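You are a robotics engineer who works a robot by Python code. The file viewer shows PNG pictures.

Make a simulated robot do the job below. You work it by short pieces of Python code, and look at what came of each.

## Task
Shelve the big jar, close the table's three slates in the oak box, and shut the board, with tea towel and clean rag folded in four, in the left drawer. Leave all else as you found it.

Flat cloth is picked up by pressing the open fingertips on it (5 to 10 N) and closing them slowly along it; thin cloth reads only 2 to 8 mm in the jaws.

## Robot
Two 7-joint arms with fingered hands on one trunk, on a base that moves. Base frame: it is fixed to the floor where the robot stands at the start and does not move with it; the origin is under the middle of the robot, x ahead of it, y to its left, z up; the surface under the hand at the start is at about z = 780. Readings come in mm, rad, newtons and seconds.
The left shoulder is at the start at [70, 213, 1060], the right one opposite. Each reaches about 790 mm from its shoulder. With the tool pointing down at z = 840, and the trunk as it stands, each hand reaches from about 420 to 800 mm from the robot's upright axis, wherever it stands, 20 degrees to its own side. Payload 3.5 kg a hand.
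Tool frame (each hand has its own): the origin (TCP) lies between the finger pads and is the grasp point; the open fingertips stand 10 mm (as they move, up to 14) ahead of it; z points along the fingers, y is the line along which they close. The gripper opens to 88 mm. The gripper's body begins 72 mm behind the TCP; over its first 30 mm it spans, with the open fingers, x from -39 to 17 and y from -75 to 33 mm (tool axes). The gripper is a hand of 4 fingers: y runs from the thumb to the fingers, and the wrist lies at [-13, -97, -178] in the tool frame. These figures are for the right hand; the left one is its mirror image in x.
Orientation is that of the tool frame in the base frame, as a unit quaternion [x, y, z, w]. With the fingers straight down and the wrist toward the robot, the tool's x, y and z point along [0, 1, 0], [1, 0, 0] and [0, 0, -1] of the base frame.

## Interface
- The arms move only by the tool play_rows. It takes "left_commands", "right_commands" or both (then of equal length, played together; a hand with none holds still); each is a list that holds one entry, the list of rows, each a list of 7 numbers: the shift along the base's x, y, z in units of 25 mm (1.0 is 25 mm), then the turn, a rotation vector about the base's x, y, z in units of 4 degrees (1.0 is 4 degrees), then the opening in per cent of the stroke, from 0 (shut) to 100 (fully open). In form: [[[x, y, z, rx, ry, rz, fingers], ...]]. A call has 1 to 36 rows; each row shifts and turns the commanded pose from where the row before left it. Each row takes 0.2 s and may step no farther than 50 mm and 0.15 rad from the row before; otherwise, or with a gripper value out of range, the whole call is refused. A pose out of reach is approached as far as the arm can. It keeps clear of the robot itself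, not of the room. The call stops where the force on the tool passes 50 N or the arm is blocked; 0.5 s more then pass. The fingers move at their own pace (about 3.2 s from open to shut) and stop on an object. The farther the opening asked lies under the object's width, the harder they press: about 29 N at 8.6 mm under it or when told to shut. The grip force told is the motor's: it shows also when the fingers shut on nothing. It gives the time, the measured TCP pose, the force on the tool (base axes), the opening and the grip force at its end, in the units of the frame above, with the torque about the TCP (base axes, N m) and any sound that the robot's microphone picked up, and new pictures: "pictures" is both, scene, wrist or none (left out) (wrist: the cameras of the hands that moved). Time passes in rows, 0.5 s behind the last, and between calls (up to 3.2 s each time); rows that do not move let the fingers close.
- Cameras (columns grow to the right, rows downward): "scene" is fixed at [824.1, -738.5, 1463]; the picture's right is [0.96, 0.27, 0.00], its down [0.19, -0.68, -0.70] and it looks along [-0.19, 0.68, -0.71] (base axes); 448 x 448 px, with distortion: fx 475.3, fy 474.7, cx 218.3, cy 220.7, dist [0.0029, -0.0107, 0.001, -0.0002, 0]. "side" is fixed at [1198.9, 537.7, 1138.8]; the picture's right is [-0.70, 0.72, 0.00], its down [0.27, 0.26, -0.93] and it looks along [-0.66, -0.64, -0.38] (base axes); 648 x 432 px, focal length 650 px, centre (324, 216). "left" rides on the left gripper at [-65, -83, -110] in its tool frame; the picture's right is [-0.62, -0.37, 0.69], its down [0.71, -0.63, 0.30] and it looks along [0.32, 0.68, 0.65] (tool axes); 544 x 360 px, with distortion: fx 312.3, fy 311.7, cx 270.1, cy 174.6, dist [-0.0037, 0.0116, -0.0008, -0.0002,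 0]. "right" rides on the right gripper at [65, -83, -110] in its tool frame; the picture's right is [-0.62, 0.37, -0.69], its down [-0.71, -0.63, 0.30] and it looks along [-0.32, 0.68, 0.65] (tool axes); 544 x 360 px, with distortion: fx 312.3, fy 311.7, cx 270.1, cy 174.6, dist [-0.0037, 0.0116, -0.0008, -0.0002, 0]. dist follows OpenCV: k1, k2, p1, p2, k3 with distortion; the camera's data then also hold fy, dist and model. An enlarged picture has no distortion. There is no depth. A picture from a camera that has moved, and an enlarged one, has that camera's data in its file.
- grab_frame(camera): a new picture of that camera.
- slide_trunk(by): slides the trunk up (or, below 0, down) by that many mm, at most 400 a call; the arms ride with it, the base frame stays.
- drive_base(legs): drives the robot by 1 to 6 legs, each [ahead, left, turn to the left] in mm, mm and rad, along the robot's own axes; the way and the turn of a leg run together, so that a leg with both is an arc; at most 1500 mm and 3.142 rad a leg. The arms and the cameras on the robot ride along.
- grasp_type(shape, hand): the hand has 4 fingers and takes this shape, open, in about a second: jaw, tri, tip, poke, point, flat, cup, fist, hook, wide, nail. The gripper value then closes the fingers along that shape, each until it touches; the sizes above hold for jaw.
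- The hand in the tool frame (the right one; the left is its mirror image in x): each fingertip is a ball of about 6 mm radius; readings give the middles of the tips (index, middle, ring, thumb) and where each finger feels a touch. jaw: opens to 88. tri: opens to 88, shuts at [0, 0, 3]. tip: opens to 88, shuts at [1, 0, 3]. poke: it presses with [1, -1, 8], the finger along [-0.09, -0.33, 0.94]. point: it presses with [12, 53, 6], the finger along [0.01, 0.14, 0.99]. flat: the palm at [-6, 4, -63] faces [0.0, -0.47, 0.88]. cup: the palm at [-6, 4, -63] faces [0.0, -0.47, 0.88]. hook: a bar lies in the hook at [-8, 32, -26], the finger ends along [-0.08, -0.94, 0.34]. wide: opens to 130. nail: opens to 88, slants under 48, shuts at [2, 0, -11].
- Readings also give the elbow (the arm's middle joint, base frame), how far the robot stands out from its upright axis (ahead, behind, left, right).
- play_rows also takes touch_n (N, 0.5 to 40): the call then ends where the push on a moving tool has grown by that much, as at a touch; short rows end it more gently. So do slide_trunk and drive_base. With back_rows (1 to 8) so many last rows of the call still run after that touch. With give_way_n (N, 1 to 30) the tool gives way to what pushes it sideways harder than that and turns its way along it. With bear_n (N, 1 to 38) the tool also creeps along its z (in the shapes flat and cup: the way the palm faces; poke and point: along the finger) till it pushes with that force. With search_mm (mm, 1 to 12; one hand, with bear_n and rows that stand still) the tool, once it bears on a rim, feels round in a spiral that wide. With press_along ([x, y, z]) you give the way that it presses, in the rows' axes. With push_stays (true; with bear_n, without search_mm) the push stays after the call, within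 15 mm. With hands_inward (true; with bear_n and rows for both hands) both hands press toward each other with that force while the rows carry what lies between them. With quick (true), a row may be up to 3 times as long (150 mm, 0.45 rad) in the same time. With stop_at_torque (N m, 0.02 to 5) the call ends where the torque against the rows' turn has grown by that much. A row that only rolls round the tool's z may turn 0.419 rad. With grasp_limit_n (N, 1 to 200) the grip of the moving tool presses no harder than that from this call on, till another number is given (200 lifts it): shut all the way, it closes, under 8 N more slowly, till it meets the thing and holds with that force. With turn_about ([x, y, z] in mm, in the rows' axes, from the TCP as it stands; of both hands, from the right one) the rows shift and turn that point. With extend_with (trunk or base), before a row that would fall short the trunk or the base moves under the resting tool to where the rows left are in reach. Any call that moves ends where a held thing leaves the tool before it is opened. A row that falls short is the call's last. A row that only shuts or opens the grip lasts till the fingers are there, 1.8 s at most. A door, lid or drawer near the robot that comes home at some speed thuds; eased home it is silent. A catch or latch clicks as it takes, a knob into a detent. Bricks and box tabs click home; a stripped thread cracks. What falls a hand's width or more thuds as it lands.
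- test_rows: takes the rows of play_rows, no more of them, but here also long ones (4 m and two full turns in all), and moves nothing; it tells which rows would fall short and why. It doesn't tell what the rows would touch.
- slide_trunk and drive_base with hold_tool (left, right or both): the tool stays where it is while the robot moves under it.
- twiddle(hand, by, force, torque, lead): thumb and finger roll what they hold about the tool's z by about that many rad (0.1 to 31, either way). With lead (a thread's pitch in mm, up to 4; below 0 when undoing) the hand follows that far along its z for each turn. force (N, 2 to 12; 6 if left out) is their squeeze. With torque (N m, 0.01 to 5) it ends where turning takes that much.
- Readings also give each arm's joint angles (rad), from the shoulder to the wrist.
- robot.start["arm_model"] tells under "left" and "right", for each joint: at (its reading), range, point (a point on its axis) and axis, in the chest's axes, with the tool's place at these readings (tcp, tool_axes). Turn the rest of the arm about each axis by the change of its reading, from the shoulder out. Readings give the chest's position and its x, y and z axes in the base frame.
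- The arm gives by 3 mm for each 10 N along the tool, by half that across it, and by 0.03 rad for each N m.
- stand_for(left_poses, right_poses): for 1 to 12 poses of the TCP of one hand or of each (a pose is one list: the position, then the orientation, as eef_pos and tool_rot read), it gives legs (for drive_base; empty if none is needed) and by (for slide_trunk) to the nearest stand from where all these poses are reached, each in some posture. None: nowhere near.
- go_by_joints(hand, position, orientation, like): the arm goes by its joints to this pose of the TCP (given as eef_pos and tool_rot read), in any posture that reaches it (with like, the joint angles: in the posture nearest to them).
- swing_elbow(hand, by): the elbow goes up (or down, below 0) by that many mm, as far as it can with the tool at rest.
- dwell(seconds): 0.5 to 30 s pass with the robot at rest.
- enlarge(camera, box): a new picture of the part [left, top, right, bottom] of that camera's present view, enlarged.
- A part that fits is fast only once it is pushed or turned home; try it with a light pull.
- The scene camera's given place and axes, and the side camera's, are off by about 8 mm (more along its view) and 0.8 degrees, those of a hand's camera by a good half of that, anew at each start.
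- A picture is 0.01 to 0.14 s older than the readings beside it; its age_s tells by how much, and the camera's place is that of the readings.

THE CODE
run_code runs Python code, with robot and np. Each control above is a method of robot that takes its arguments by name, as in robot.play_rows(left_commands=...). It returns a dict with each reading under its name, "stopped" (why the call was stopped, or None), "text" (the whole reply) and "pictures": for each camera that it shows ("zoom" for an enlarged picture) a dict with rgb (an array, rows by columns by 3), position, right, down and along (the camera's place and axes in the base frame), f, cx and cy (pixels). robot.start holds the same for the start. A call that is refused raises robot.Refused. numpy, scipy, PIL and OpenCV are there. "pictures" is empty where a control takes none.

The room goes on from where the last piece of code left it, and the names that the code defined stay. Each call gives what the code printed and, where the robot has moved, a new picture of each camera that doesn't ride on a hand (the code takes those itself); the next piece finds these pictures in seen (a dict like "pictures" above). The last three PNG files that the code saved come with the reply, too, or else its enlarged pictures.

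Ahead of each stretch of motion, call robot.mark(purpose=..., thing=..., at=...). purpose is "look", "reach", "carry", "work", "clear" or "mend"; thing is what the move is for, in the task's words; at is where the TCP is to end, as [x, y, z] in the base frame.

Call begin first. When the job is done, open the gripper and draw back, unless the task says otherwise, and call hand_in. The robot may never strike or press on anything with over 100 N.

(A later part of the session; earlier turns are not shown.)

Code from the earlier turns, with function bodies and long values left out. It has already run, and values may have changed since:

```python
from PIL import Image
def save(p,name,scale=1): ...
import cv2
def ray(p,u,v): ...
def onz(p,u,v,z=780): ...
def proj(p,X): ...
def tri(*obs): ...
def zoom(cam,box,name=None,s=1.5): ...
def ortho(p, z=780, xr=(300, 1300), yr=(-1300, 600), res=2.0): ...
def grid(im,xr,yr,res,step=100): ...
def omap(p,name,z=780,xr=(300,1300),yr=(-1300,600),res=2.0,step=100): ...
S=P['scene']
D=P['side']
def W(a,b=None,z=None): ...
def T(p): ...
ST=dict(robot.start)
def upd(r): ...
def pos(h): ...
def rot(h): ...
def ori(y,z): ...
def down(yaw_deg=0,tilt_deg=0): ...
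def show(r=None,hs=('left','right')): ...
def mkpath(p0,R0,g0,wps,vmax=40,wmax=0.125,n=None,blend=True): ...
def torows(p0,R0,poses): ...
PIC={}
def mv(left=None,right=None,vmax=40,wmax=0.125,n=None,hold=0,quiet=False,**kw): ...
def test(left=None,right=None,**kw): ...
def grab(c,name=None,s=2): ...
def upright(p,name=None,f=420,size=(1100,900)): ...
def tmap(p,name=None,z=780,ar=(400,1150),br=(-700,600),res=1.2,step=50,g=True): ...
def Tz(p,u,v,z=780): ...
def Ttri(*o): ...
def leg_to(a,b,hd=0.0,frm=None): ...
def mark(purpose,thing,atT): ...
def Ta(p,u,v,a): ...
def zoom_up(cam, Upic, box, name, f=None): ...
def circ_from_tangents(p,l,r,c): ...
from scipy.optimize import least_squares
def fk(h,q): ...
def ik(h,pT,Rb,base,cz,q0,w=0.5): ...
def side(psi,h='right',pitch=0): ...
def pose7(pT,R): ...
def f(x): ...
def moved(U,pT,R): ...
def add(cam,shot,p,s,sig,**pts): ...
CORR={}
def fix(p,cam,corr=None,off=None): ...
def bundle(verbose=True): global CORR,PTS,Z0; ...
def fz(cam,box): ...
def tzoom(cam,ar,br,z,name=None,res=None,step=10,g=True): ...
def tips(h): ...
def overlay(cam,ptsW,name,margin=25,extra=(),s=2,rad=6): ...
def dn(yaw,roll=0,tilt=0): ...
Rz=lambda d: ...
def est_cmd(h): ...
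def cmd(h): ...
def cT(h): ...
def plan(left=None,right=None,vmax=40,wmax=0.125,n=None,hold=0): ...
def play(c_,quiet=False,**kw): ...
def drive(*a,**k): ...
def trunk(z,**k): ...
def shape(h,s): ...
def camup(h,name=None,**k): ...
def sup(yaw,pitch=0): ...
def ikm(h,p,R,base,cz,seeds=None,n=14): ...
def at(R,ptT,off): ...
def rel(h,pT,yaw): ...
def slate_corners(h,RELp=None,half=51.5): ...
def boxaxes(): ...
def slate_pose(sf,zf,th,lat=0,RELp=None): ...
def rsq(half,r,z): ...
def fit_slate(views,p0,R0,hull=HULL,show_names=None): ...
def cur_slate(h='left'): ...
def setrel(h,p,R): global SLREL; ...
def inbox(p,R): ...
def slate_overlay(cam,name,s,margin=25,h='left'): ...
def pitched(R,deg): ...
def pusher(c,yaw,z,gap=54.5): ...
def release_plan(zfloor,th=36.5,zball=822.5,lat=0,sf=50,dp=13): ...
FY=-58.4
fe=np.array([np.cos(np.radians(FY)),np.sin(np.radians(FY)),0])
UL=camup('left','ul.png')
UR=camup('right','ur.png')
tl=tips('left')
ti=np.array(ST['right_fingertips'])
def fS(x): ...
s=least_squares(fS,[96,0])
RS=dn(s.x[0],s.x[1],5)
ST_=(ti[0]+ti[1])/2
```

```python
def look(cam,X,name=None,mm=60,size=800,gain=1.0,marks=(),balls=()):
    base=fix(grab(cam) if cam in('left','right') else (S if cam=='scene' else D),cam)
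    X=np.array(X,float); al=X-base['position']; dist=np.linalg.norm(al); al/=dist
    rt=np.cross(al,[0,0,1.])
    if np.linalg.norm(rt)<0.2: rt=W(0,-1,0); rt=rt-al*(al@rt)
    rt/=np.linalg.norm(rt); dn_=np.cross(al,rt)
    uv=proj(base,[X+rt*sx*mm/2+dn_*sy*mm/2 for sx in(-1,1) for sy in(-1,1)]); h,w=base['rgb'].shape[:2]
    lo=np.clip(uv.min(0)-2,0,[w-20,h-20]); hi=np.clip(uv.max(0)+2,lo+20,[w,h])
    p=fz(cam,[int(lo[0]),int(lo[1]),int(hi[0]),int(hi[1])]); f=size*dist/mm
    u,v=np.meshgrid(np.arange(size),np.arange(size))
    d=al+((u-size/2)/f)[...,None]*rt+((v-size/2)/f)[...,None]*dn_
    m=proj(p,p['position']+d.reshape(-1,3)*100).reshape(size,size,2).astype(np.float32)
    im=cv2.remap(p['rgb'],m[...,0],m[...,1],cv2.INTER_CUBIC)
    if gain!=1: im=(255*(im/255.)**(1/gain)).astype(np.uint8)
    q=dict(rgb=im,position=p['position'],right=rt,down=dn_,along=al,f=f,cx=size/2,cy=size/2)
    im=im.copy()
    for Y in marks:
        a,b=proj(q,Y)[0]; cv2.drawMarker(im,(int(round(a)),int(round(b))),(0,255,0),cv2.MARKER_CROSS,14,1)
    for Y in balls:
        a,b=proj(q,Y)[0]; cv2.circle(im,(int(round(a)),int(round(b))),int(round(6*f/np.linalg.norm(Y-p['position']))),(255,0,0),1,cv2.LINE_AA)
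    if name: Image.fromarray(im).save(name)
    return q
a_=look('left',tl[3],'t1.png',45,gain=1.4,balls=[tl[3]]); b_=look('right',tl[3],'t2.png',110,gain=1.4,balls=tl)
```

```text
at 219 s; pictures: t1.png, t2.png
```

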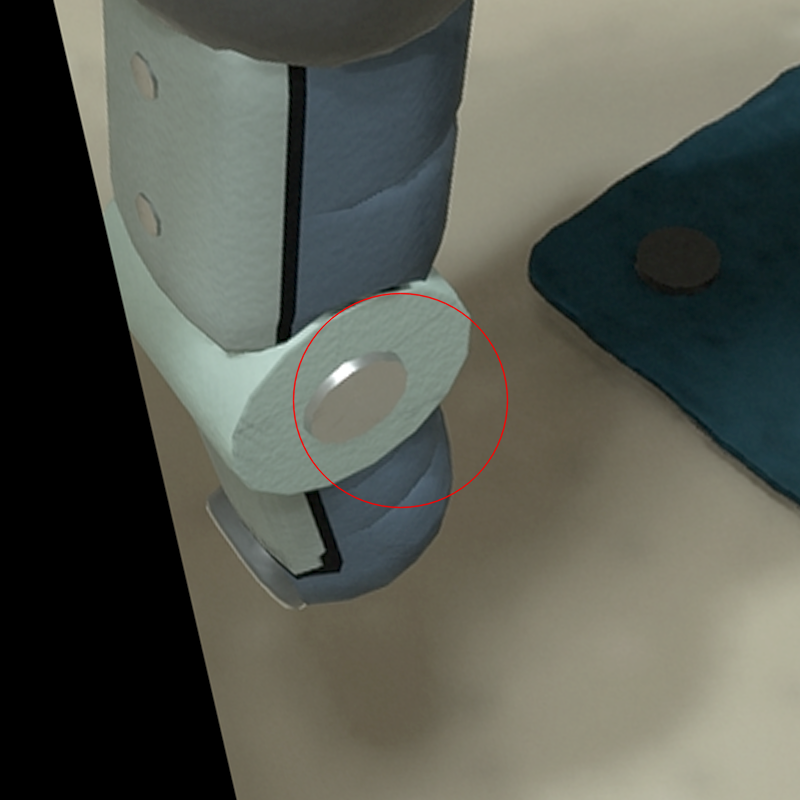

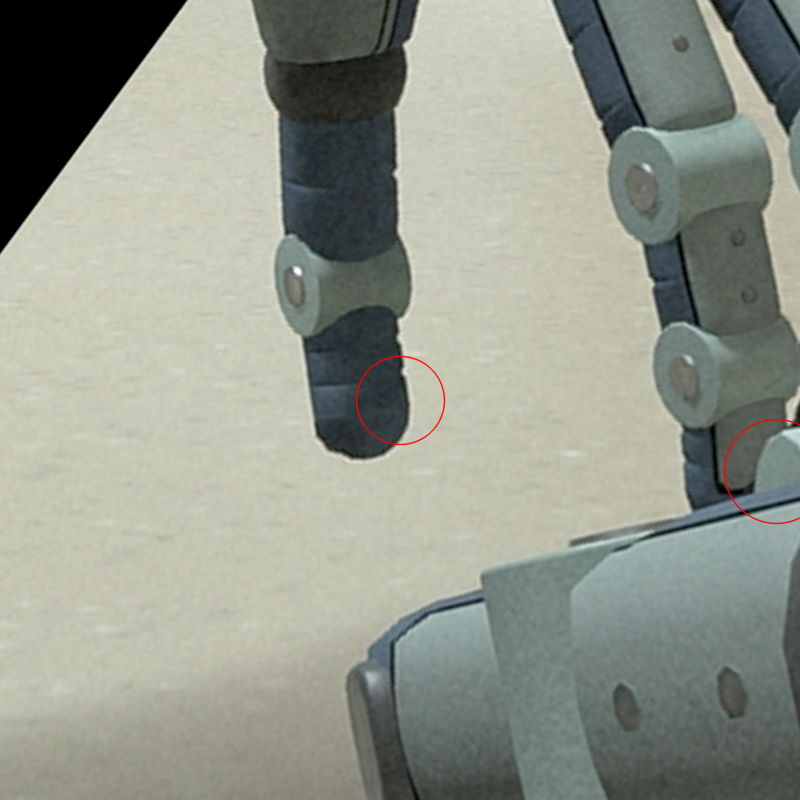

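```python
CL=np.array([367.3,-661.2,0]); CR=np.array([364.9,-667.9,0]); FY=-58.2
fe=np.array([np.cos(np.radians(FY)),np.sin(np.radians(FY)),0]); fl=np.array([-fe[1],fe[0],0])
TH_=np.array(ST['left_fingertips'][3]); RL0=down(FY,9)
# raw left camera as a second opinion
raw=grab('left'); pf=fix(raw,'left')
for z in (6.4,3,0):
    feet=[(417.5,-672.8),(355.5,-711.2),(317.2,-649.5),(379,-611.3)]
    uv=proj(pf,[W(a,b,4.9) for a,b in feet]); Q=np.array([Tz(raw,u,v,z) for u,v in uv]); print(z,Q.mean(0),np.linalg.norm(Q-np.roll(Q,1,0),axis=1).round(1))
Z_=np.array([0,0,1.])
Lh=[(at(RL0,CL-68*fe+24*Z_,TH_),RL0,80)]
Rh_=[(at(RS,CR+66*fe+50*Z_+[-20,-15,0],ST_),RS,100),(at(RS,CR+64*fe+24*Z_,ST_),RS,100)]
test(left=Lh,right=Rh_,vmax=25)
```

```text
6.4 [ 365.33 -665.5     6.4 ] [75.3 75.3 75.5 74.9]
3 [ 368.2 -667.5    3. ] [76.6 76.6 76.9 76.3]
0 [ 370.75 -669.25    0.  ] [77.8 77.9 78.  77.4]
8 rows: every row is in reach
left fingertips at the last pose, as now bent (base frame): [[114.0, -764.0, 36.0], [129.0, -761.0, 36.0], [142.0, -758.0, 39.0], [103.0, -682.0, 23.0]]
right fingertips at the last pose, as now bent (base frame): [[117.0, -818.0, 24.0], [137.0, -813.0, 23.0], [152.0, -824.0, 31.0], [84.0, -846.0, 35.0]]
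at 219 s; pictures: scene, side
```

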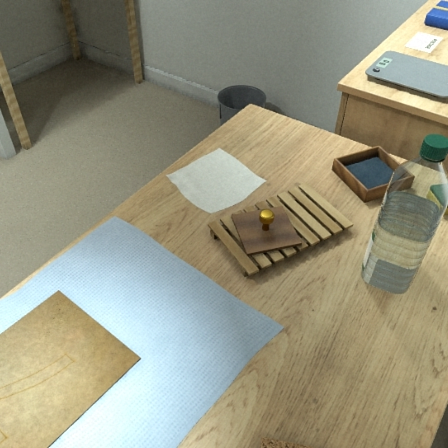

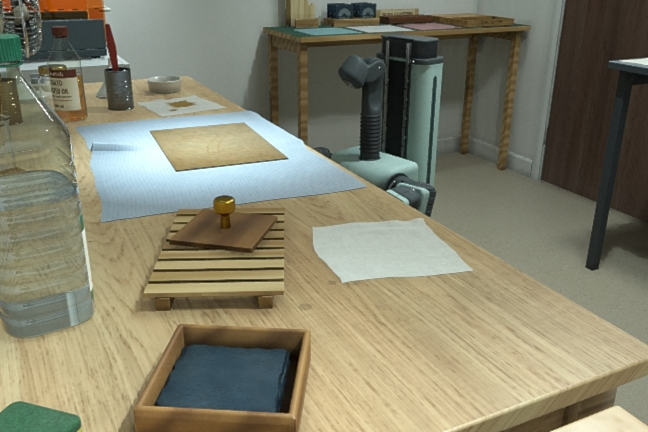

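```python
mark('mend','fallen slate',T(Lh[0][0]))
r=mv(left=Lh,right=Rh_,vmax=25)
mid=W(CL+[0,0,15])
a_=look('left',mid,'t1.png',200,gain=1.3); b_=look('right',mid,'t2.png',200,gain=1.3)
```

```text
left joints allow a turn about the tool's z of: [2.443, -2.793] | right joints allow a turn about the tool's z of: [4.014, -2.094]
left T [ 353.3 -640.2   32.3] y [ 0.52 -0.84  0.16] z [ 0.08 -0.14 -0.99] F [-0.   0.1 -0.1] w 69.2 g 0.1 elb [ 200. -433.  450.] q [ 1.56  0.18  0.35  1.49 -0.45  0.02 -1.47]
right T [ 417.8 -803.4   -1.1] y [-0.16  0.98  0.08] z [ 0.18  0.11 -0.98] F [-0.2 -0.4  0.8] w 0.0 g 0.1 elb [  274. -1096.   350.] q [ 0.97  0.79  1.52  1.39  0.45 -0.21 -2.62]
t 221.6 base T [ -76. -774.] hd 0.271 chest z 480.0
at 222 s; pictures: scene, side, t1.png, t2.png
```

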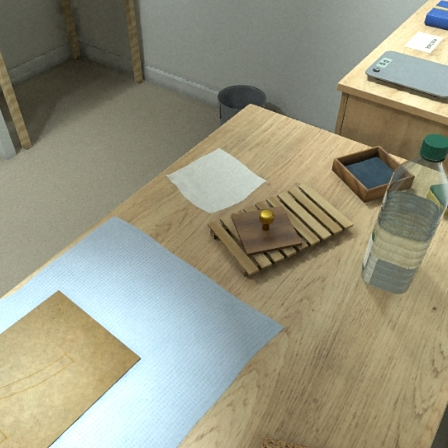

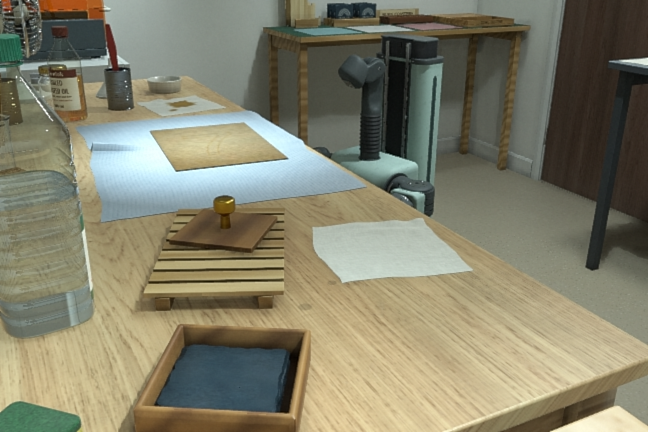

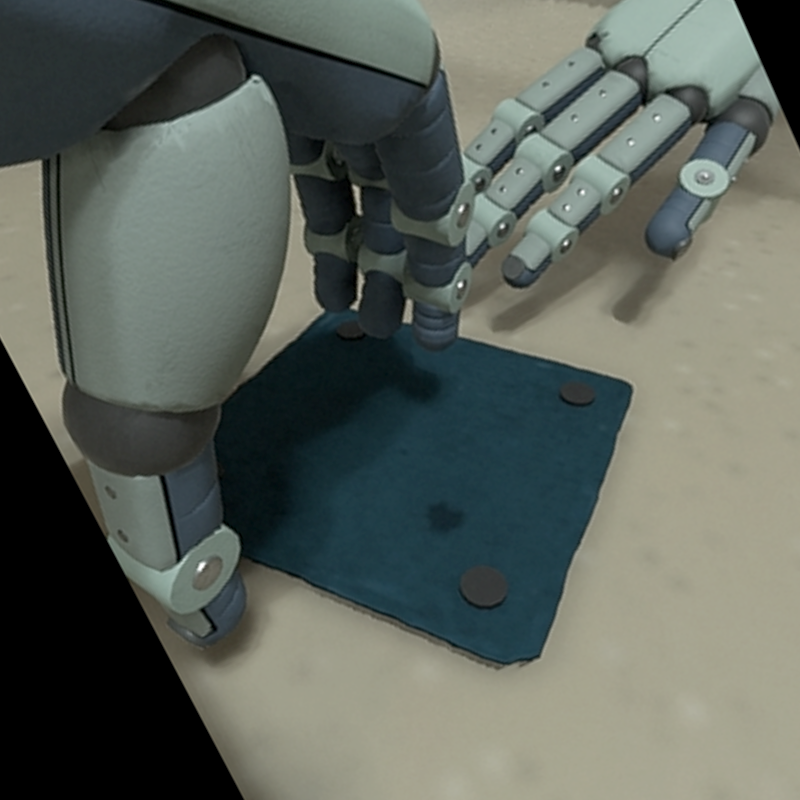

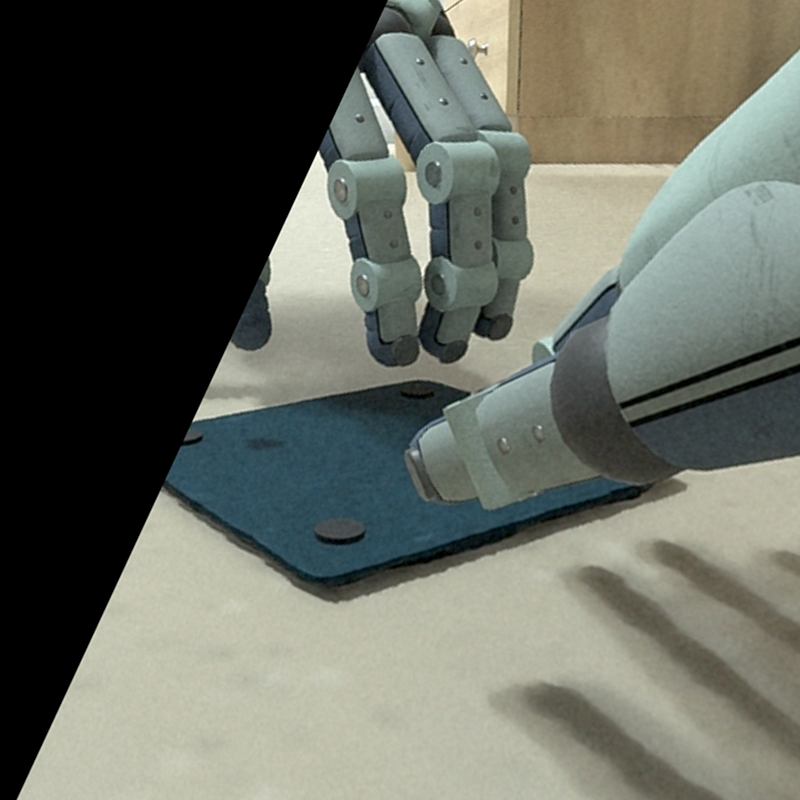

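```python
def unfix(q,cam,u,v,z):
    raw=PIC[cam]; pf=fix(raw,cam); X=onz(q,u,v,z); uv=proj(pf,X)[0]; return Tz(raw,uv[0],uv[1],z)
def fc(p,c): d=np.array(p)-c; return np.array([d@fe,d@fl,d[2]]).round(1)
for z in (9,6.4,3):
    print('z',z)
    print(' L raw',[fc(unfix(a_,'left',u,v,z),CL) for u,v in[(484,585),(577,392),(350,328)]])
    print(' R raw',[fc(unfix(b_,'right',u,v,z),CR) for u,v in[(339,530),(418,390),(186,435)]])
print('left tips',[fc(T(t),CL) for t in tips('left')]); print('right tips',[fc(T(t),CR) for t in tips('right')])
print('right index seen from left',[fc(unfix(a_,'left',520,272,z),CL) for z in(24,27)])
```

```text
z 9
 L raw [array([-37.2, -41.9,   9. ]), array([ 37.7, -42.1,   9. ]), array([38.5, 33.3,  9. ])]
 R raw [array([ 43.5, -45.7,   9. ]), array([-25.6,  24. ,   9. ]), array([-25.5, -44.9,   9. ])]
z 6.4
 L raw [array([-35.2, -41.4,   6.4]), array([ 41.3, -41.6,   6.4]), array([42.1, 35.4,  6.4])]
 R raw [array([ 38.3, -42.4,   6.4]), array([-33. ,  29.7,   6.4]), array([-32.9, -41.6,   6.4])]
z 3
 L raw [array([-32.7, -40.7,   3. ]), array([ 45.9, -40.9,   3. ]), array([46.8, 38.3,  3. ])]
 R raw [array([ 31.6, -38.2,   3. ]), array([-42.8,  36.9,   3. ]), array([-42.7, -37.4,   3. ])]
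left tips [array([15.5, -5.9, 36.2]), array([15.4,  8.4, 36.2]), array([16.7, 22. , 38.1]), array([-66.6,   1.1,  23.9])]
right tips [array([64.8, -9.4, 24.2]), array([64.9, 12.4, 24.1]), array([77.7, 24.8, 31.6]), array([ 86.1, -48.1,  34.5])]
right index seen from left [array([ 72.5, -11.7,  24. ]), array([ 66.8, -13.2,  27. ])]
at 222 s; pictures: none, as the robot has not moved
```

```python
CL=CL-4.4*fl; CR=CR-4*fl
mark('mend','fallen slate',T(at(RS,CR+61*fe+6*Z_,ST_)))
r=mv(right=[(at(RS,CR+61*fe+14*Z_,ST_),RS,100),(at(RS,CR+61*fe-4*Z_,ST_),RS,100)],vmax=3,touch_n=3)
print([fc(T(t),CR) for t in tips('right')],r.get('right_touch'))
r=mv(left=[(at(RL0,CL-63*fe+17*Z_,TH_),RL0,80),(at(RL0,CL-63*fe+0*Z_,TH_),RL0,80)],vmax=2.5,touch_n=2)
print([fc(T(t),CL) for t in tips('left')],r.get('left_touch'))
a_=look('left',mid,'t1.png',200,gain=1.3); b_=look('right',mid,'t2.png',200,gain=1.3)
```

```text
STOPPED: stopped in row 11 (right hand): the force on the tool changed by as much as was asked; the commanded pose now lies on the row's line, as far along as the tool got
right joints allow a turn about the tool's z of: [2.793, -2.269] | stopped in row 11 (right hand): the force on the tool changed by as much as was asked; the commanded pose now lies on the row's line, as far along as the tool got
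right T [ 412.5 -802.4  -23. ] y [-0.17  0.98  0.09] z [ 0.18  0.12 -0.98] F [ 0.2 -1.   2.9] w 80.6 g 0.0 elb [  272. -1087.   339.] q [ 0.93  0.76  1.49  1.32  0.39 -0.23 -2.64]
t 224.2 base T [ -76. -774.] hd 0.271 chest z 480.0
[array([61.2, -9.4,  2.8]), array([59.8, 12.1,  4. ]), array([74.2, 24.7, 10.2]), array([ 82.6, -48.1,  12.8])] [[10.8, 80.6, -15.9], [-8.5, 89.4, -11.3], None, None]
STOPPED: stopped in row 10 (left hand): the force on the tool changed by as much as was asked; the commanded pose now lies on the row's line, as far along as the tool got
left joints allow a turn about the tool's z of: [2.443, -2.094] | stopped in row 10 (left hand): the force on the tool changed by as much as was asked; the commanded pose now lies on the row's line, as far along as the tool got
left T [ 352.4 -646.6   16.5] y [ 0.52 -0.84  0.16] z [ 0.08 -0.13 -0.99] F [-0.1  0.2  0.1] w 69.2 g 0.1 elb [ 200. -440.  435.] q [ 1.51  0.15  0.36  1.44 -0.45  0.02 -1.47]
t 226.7 base T [ -76. -774.] hd 0.271 chest z 479.9
[array([20.5, -5.6, 20.3]), array([20.4,  8.7, 20.3]), array([21.6, 22.3, 22.2]), array([-62.2,  -0.8,   8.6])] None
at 227 s; pictures: scene, side, t1.png, t2.png
```

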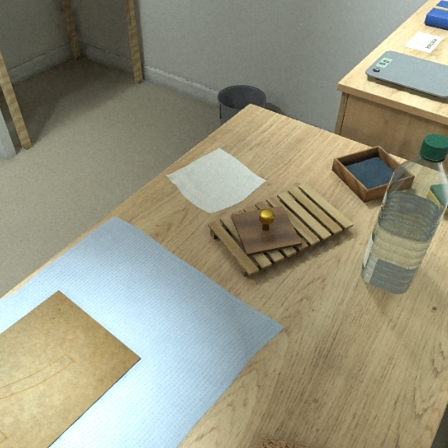

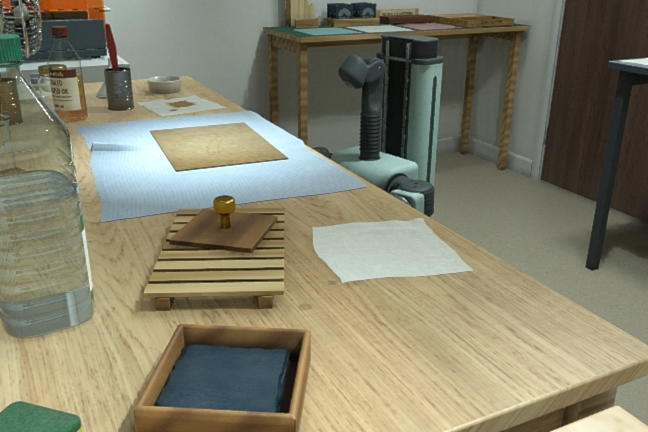

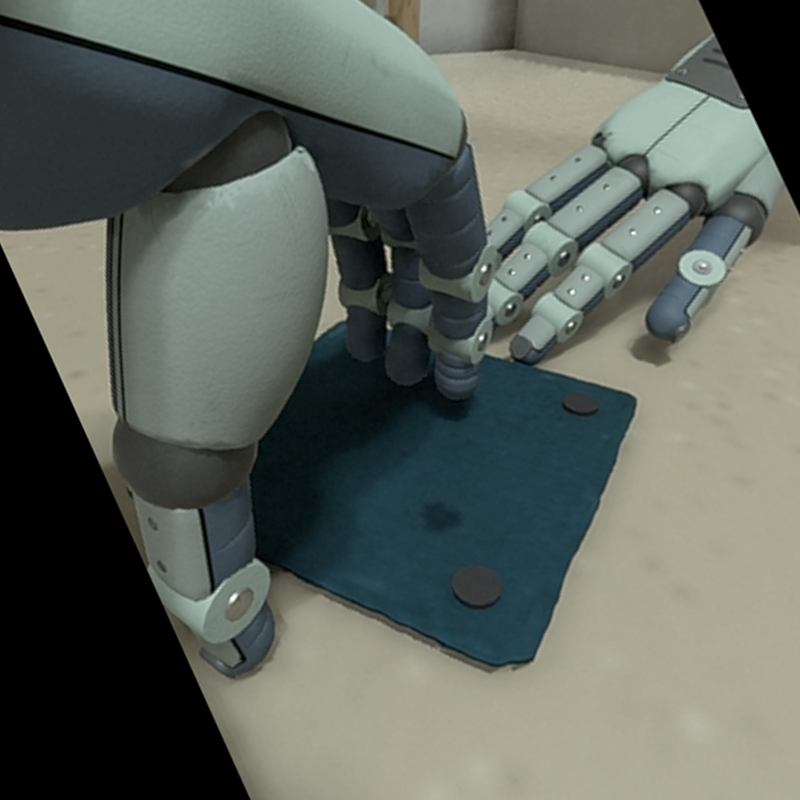

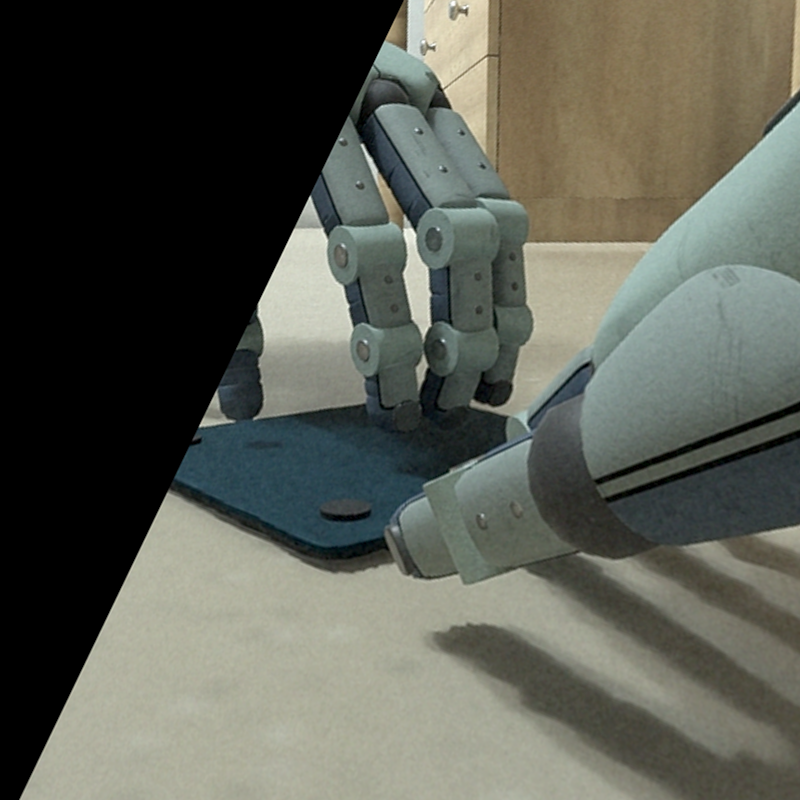

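```python
Xb=onz(b_,240,410,4); print(T(Xb))
c_=look('right',Xb,'t2.png',50,gain=1.6)
Xa=onz(a_,245,640,6); d_=look('left',Xa,'t1.png',50,gain=1.6)
```

```text
[ 324.6  -616.77    4.  ]
at 227 s; pictures: t2.png, t1.png
```

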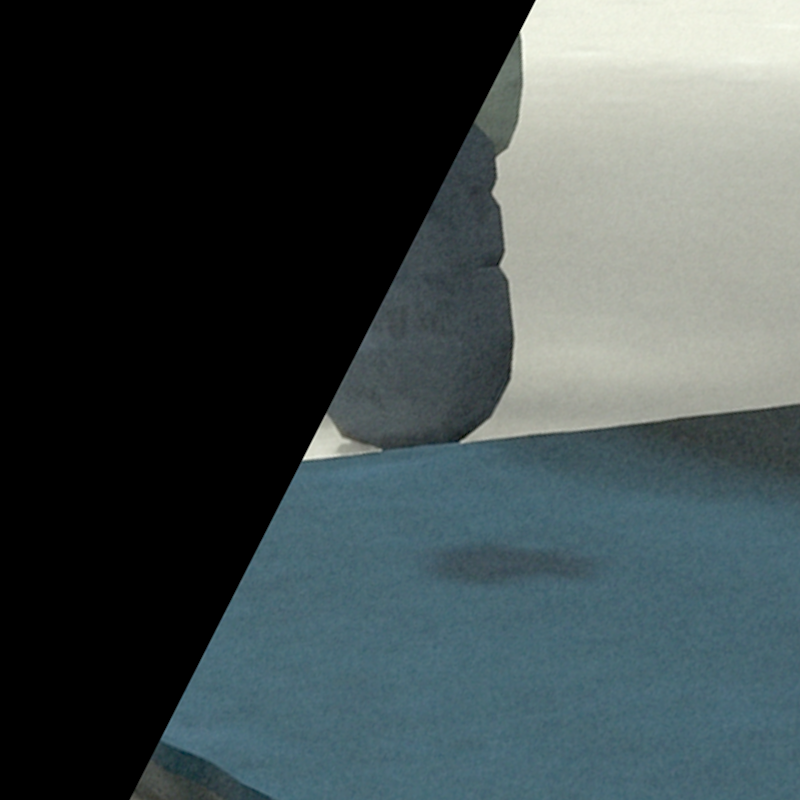

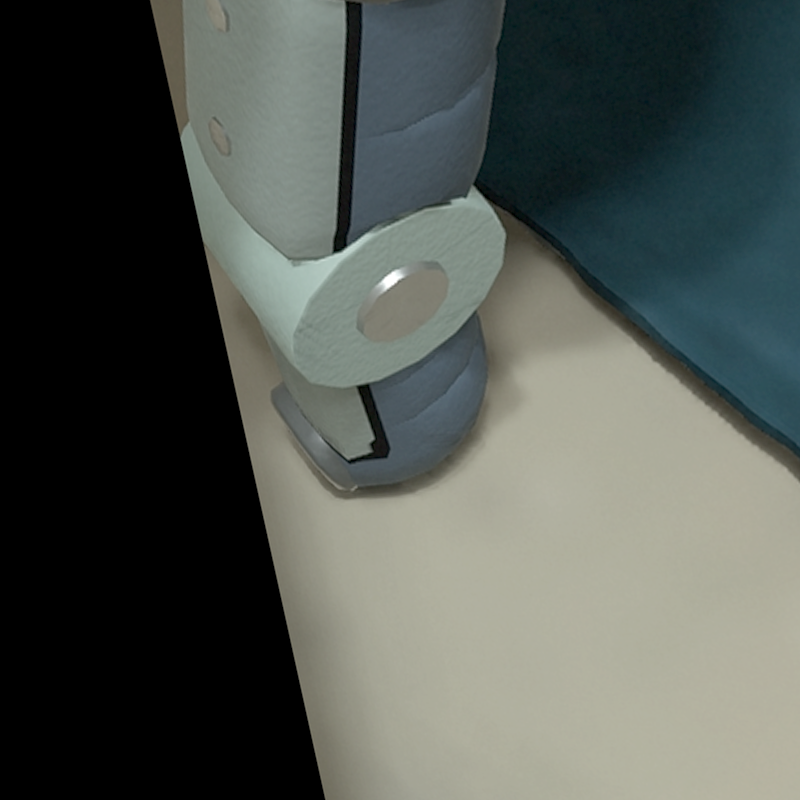

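```python
pL,RLc=cmd('left'); pR,RRc=cmd('right')
mark('mend','fallen slate',T(pL)+12*fe)
r=mv(left=[(pL+W(2*fe-0.7*Z_),RLc,80),(pL+W(17*fe-0.7*Z_),RLc,80)],right=[(pR+W(-1.5*Z_),RRc,100)],vmax=2,touch_n=8)
def rep(r):
    for h,c in(('left',CL),('right',CR)):
        F=T(ST[h+'_contact_force']); print(h,[fc(T(t),c).tolist() for t in tips(h)],'F',fc(F,0),'touch',r.get(h+'_touch'),'tips',ST[h+'_fingertips'][3] if h=='left' else '')
rep(r)
a_=look('left',mid,'t1.png',200,gain=1.3); c_=look('right',W(CR+[0,0,10]),'t2.png',120,gain=1.6)
```

```text
left joints allow a turn about the tool's z of: [1.92, -2.269] | right joints allow a turn about the tool's z of: [2.793, -2.269]
left T [ 361.  -660.1   16.4] y [ 0.52 -0.84  0.15] z [ 0.08 -0.13 -0.99] F [-1.3  2.7  2.7] w 71.3 g 0.1 elb [ 204. -451.  432.] q [ 1.5   0.12  0.38  1.4  -0.43  0.02 -1.44]
right T [ 412.9 -802.5  -23.5] y [-0.16  0.98  0.1 ] z [ 0.18  0.13 -0.98] F [ 1.1 -2.5  3.3] w 0.0 g 0.1 elb [  271. -1087.   338.] q [ 0.93  0.76  1.49  1.31  0.39 -0.24 -2.64]
t 229.2 base T [ -76. -774.] hd 0.271 chest z 480.0
left [[36.6, -5.4, 20.0], [36.5, 8.9, 20.0], [37.7, 22.5, 21.9], [-46.6, -0.7, 7.4]] F [-3.   0.3  2.7] touch [None, None, None, [-1.3, -43.6, 5.9]] tips [-0.3, -43.2, 2.4]
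right [[61.7, -9.0, 3.0], [60.5, 12.1, 5.2], [74.9, 25.1, 10.3], [83.1, -47.7, 12.7]] F [ 2.7 -0.4  3.3] touch [[11.8, 83.8, -17.7], [-6.7, 96.3, -16.6], None, None] tips
at 229 s; pictures: scene, side, t1.png, t2.png
```

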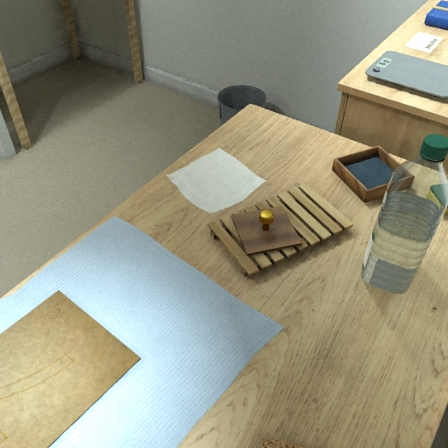

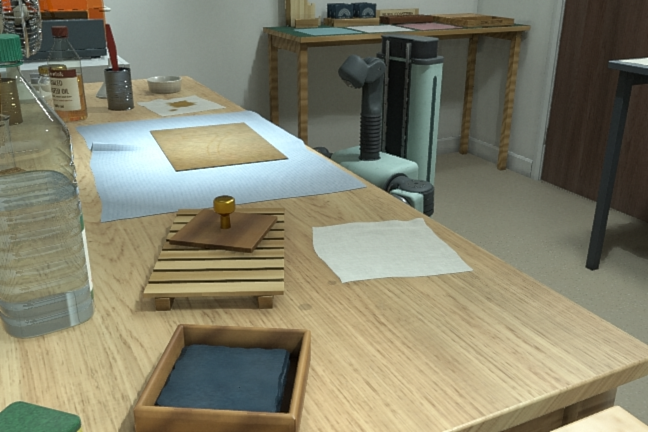

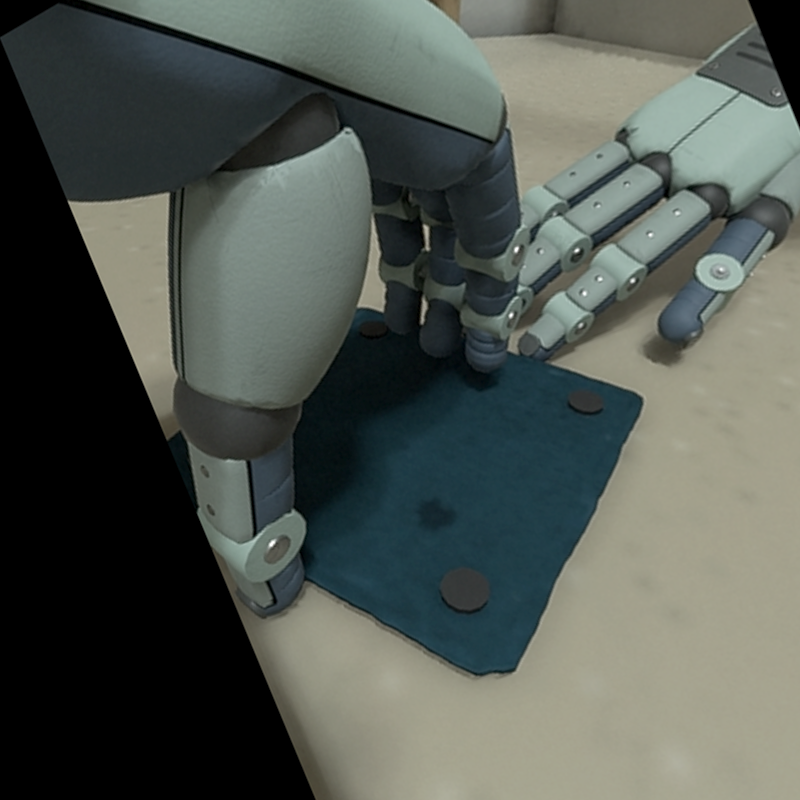

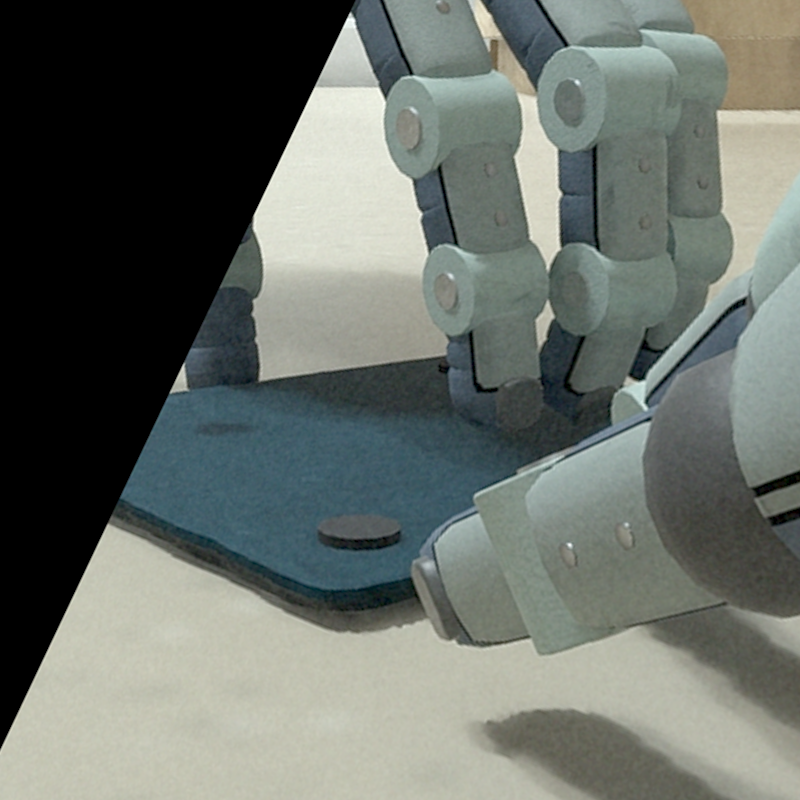

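```python
pL,RLc=cmd('left'); v0=fc(T(pL+RLc.apply(TH_)),CL); print(v0)
PIV=CL+60*fe+5*Z_
def thumb_at(rad,phi,tilt,g=80,off=None,lat=-0.7):
    R=down(FY,tilt); a=np.radians(phi)
    return (at(R,PIV+lat*fl+rad*(-fe*np.cos(a)+Z_*np.sin(a)),TH_ if off is None else off),R,g)
wp=[thumb_at(102.3,1.0,9),thumb_at(102.2,5,11),thumb_at(102.2,10,13.5),thumb_at(102.0,16,16)]
mark('mend','fallen slate',T(wp[-1][0]))
r=mv(left=wp,vmax=3.5,wmax=0.03)
rep(r)
a_=look('left',mid,'t1.png',200,gain=1.3); c_=look('right',W(CR+[0,0,10]),'t2.png',160,gain=1.6)
```

```text
[-44.6   1.4   7.5]
left joints allow a turn about the tool's z of: [2.269, -2.094]
left T [ 362.4 -666.7   46.1] y [ 0.5  -0.82  0.27] z [ 0.14 -0.23 -0.96] F [-0.1  0.3  0.1] w 69.4 g 0.2 elb [ 199. -434.  441.] q [ 1.53  0.18  0.38  1.48 -0.54  0.03 -1.5 ]
t 231.9 base T [ -77. -774.] hd 0.271 chest z 480.0
left [[42.2, -7.9, 54.7], [42.2, 6.4, 54.6], [43.2, 20.0, 56.7], [-36.6, -1.9, 32.6]] F [-0.3  0.1  0.1] touch None tips [0.5, -40.9, 2.4]
right [[60.3, -9.0, 2.7], [60.7, 11.7, 3.6], [73.4, 25.1, 10.1], [81.7, -47.8, 12.5]] F [0.2 0.5 2.9] touch [[11.2, 80.6, -15.3], [-7.7, 87.9, -12.0], None, None] tips
at 232 s; pictures: scene, side, t1.png, t2.png
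```

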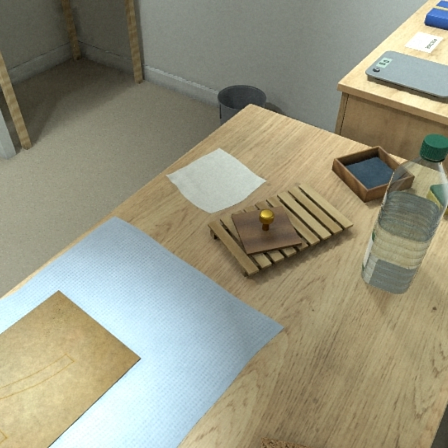

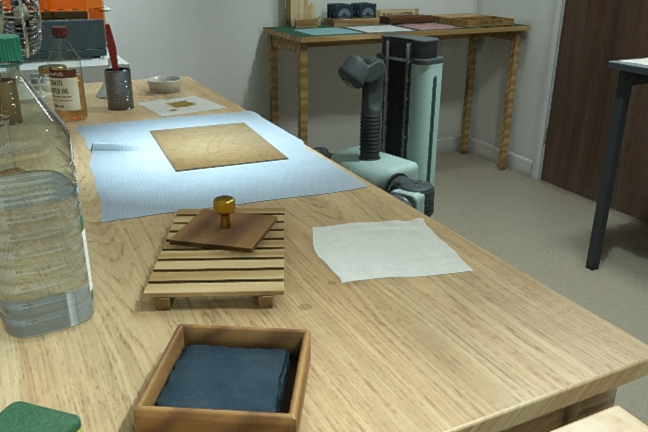

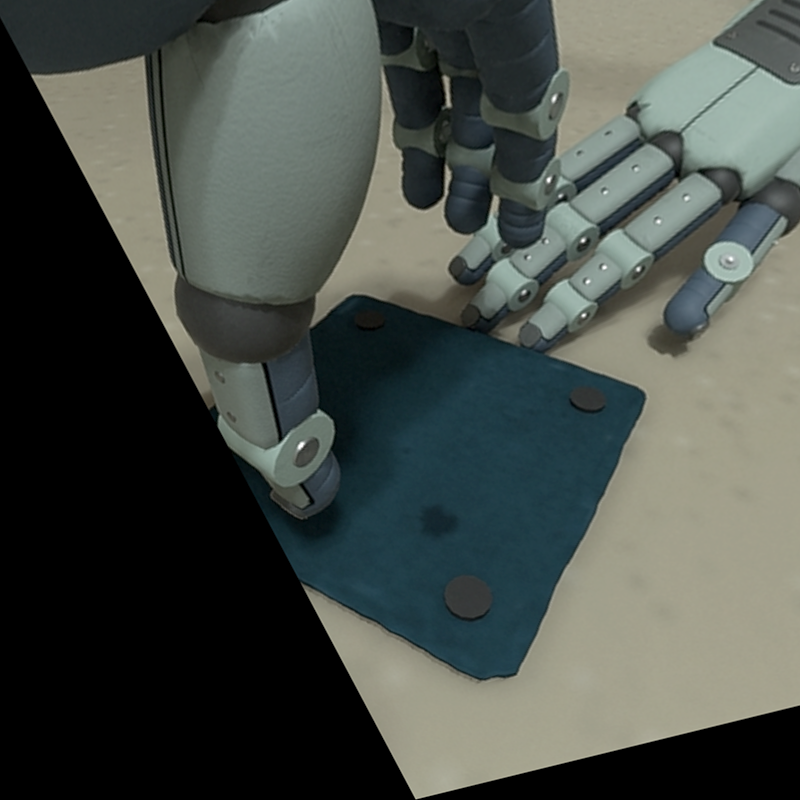

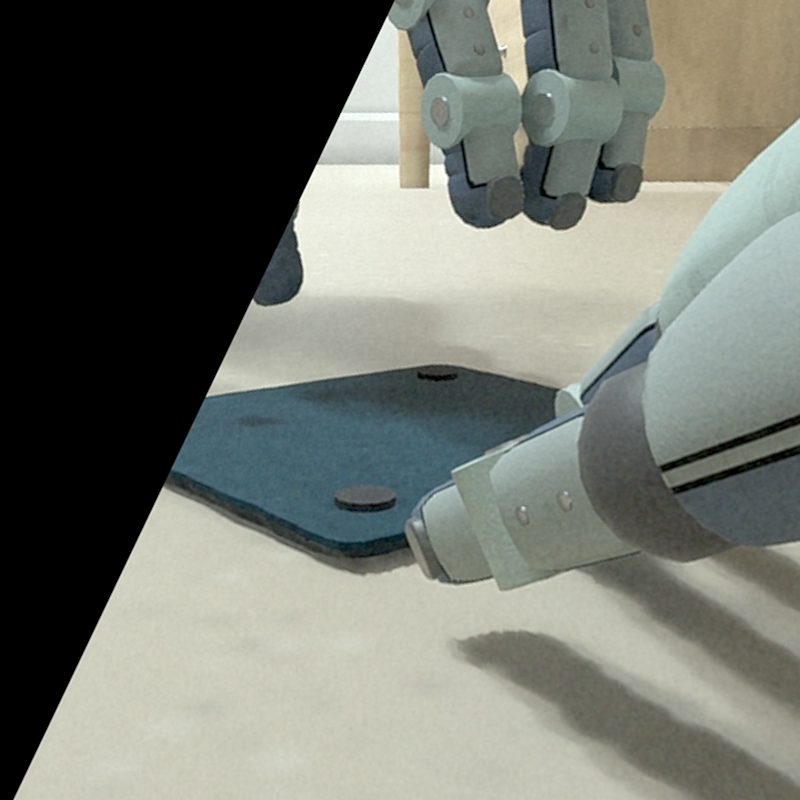

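```python
for z in (9,7.5):
    print(' L raw',[fc(unfix(a_,'left',u,v,z),CL) for u,v in[(468,595),(588,398),(369,319)]])
print(' R raw',[fc(unfix(c_,'right',u,v,5.3),CR) for u,v in[(365,494),(437,372)]])
Xa=onz(a_,505,335,6); d_=look('left',Xa,'t1.png',60,gain=1.6)
Xb=onz(c_,330,545,3); e_=look('right',Xb,'t2.png',45,gain=1.8)
Xc=c_['position']+ (W(CL+42*fe+55*Z_)-c_['position']); g_=look('right',Xc,'t3.png',60,gain=1.6)
```

```text
L raw [array([-36.8, -38.6,   9. ]), array([ 37. , -37.5,   9. ]), array([35.9, 36.6,  9. ])]
 L raw [array([-35.9, -38.3,   7.5]), array([ 38.9, -37.1,   7.5]), array([37.6, 37.9,  7.5])]
 R raw [array([ 36.7, -36.1,   5.3]), array([-35.1,  33.2,   5.3])]
at 232 s; pictures: t1.png, t2.png, t3.png
```

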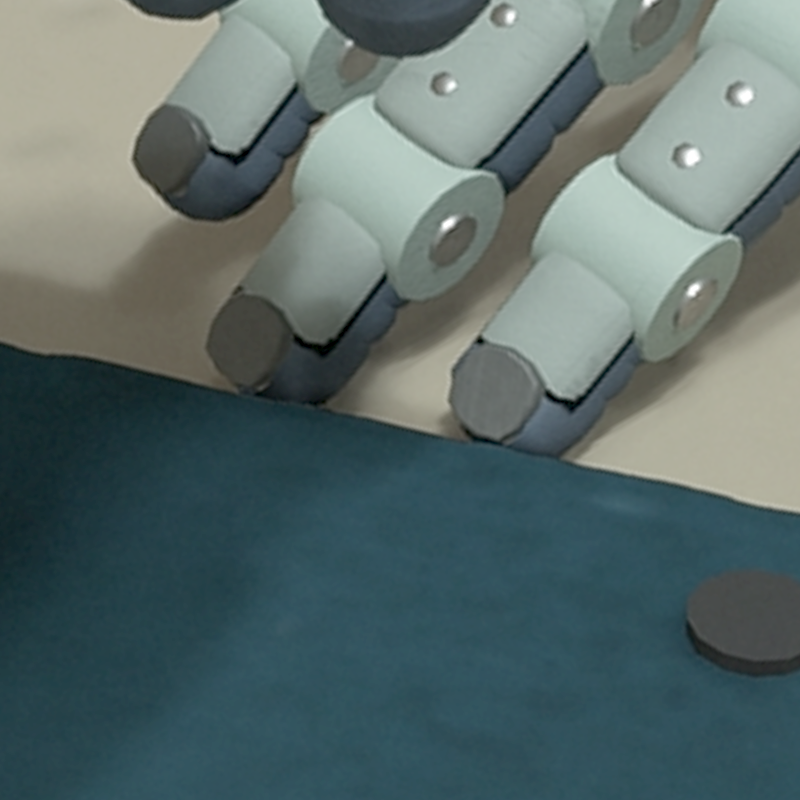

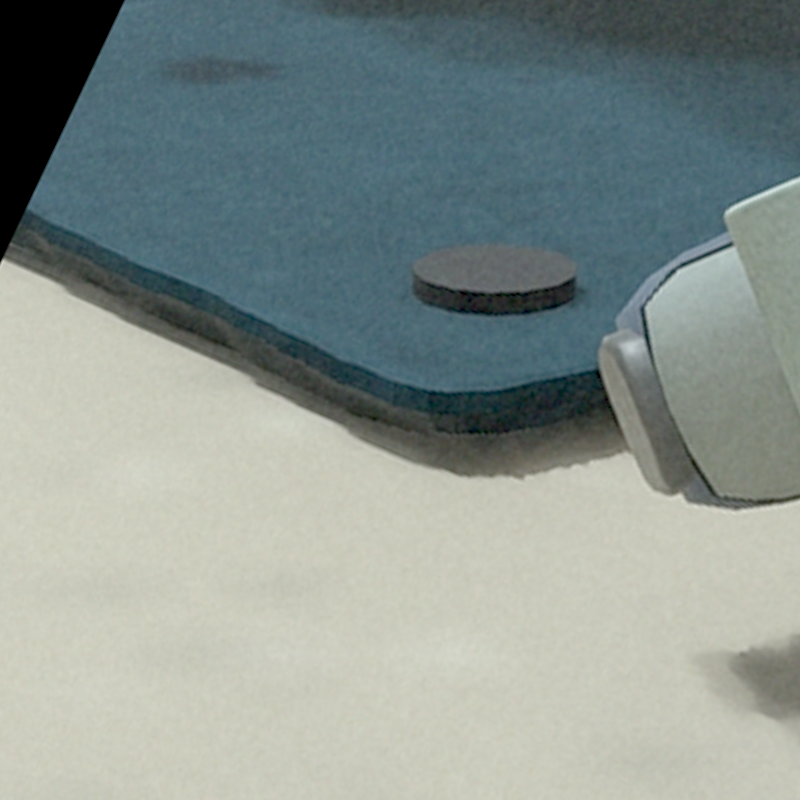

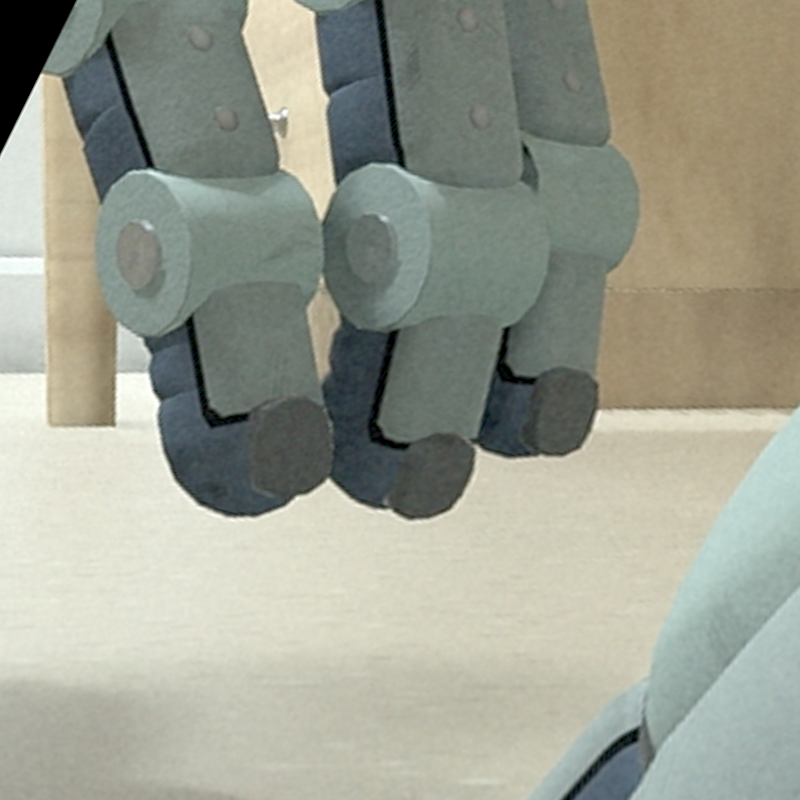

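```python
def lookraw(cam,X,name,mm,**k):
    sv=CORR.pop(cam)
    try: q=look(cam,X,name,mm,**k)
    finally: CORR[cam]=sv
    return q
tl=tips('left'); tr=tips('right')
d_=lookraw('left',(tl[3]+tl[0])/2,'t1.png',130,gain=1.5,balls=tl+tr)
e_=lookraw('right',(tl[3]+tr[3])/2,'t2.png',140,gain=1.5,balls=tl+tr)
print(ST['left_fingertips'])
```

```text
[[-5.0, 40.9, 2.7], [9.3, 40.8, 2.7], [22.9, 42.3, 1.0], [0.5, -40.9, 2.4]]
at 232 s; pictures: t1.png, t2.png
```

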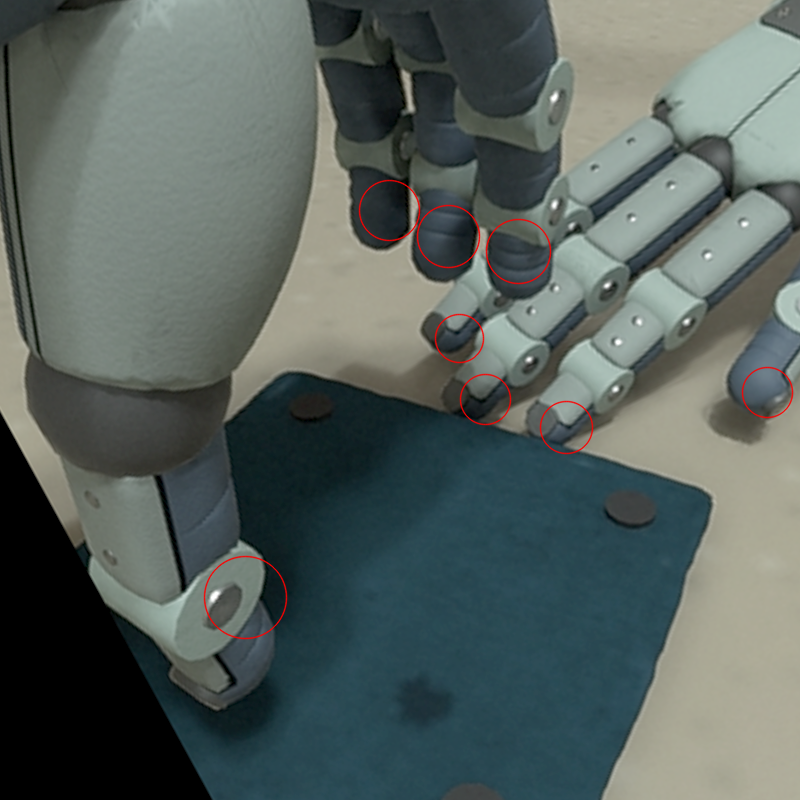

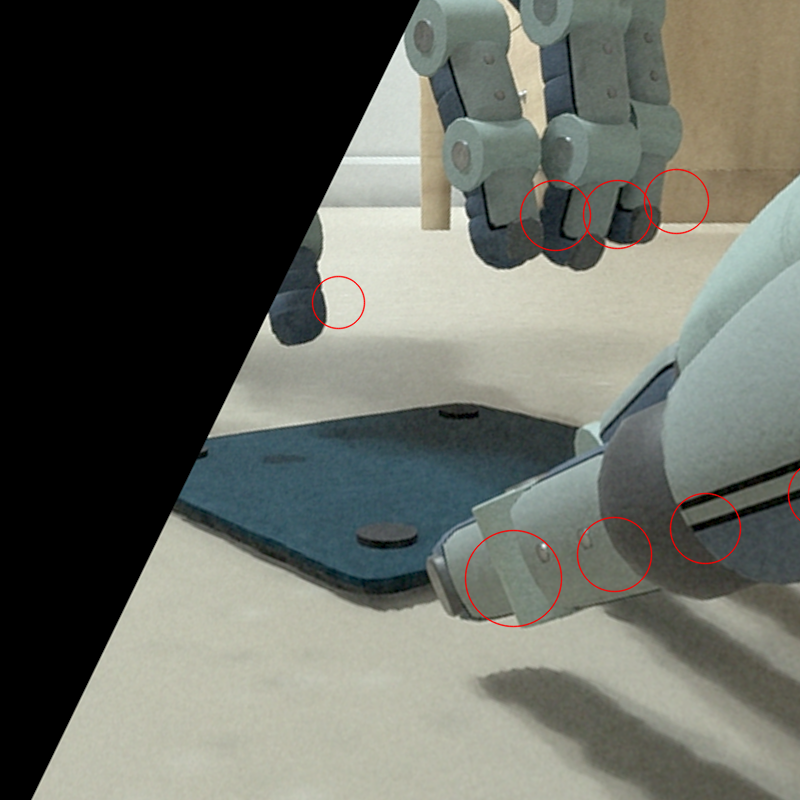

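```python
MIDL=np.array([9.6,88.9,-16.2]); RF=down(FY,-13)
def fS2(x):
    R=dn(x[0],x[1],-9); d=T(R.apply(ti[0]-ti[1])); return [d[2],d@fe]
s=least_squares(fS2,[96,0]); print(s.x); RS2=dn(s.x[0],s.x[1],-9)
pR,RRc=cmd('right'); stv=T(pR+RRc.apply(ST_)); print('virtual stop',fc(stv,CR))
for nm,o in [('idx',ti[0]),('mid',ti[1]),('ring',ti[2]),('thumb',ti[3]),('cam',[65,-83,-110]),('wrist',[-13,-97,-178])]: print(nm,fc(T(RS2.apply(np.array(o)-ST_)),0))
for nm,o in [('idx',ti[0]),('ring',ti[2]),('thumb',ti[3]),('cam',[65,-83,-110]),('wrist',[-13,-97,-178])]: print('L',nm,fc(T(RF.apply(np.array(o)*[-1,1,1]-MIDL)),0))
Lh=[(at(RF,CL-45*fe+60*Z_,MIDL),RF,100),(at(RF,CL-68*fe+24*Z_,MIDL),RF,100)]
Rh_=[(at(RS2,stv+1.0*fe+0.5*Z_,ST_),RS2,100)]
test(left=Lh,right=Rh_,vmax=25)
```

```text
[ 99.62 -17.13]
virtual stop [61.4  1.4  2.2]
idx [  0.  -10.9   0. ]
mid [-0.  10.9 -0. ]
ring [10.4 23.3 10.6]
thumb [ 18.2 -49.5  15.3]
cam [ 110.1 -140.8   93.7]
wrist [130.7 -90.4 182.8]
L idx [ -6.8 -19.6   6.4]
L ring [-5.3 17.6  6. ]
L thumb [-35.3 -44.2  31.7]
L cam [-146.4  -74.6  130.1]
L wrist [-144.7    3.4  199.5]
9 rows: every row is in reach
left fingertips at the last pose, as now bent (base frame): [[74.0, -636.0, 16.0], [89.0, -633.0, 16.0], [102.0, -632.0, 19.0], [63.0, -557.0, 35.0]]
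right fingertips at the last pose, as now bent (base frame): [[113.0, -816.0, 2.0], [133.0, -812.0, 2.0], [148.0, -820.0, 12.0], [79.0, -841.0, 18.0]]
at 232 s; pictures: scene, side
```

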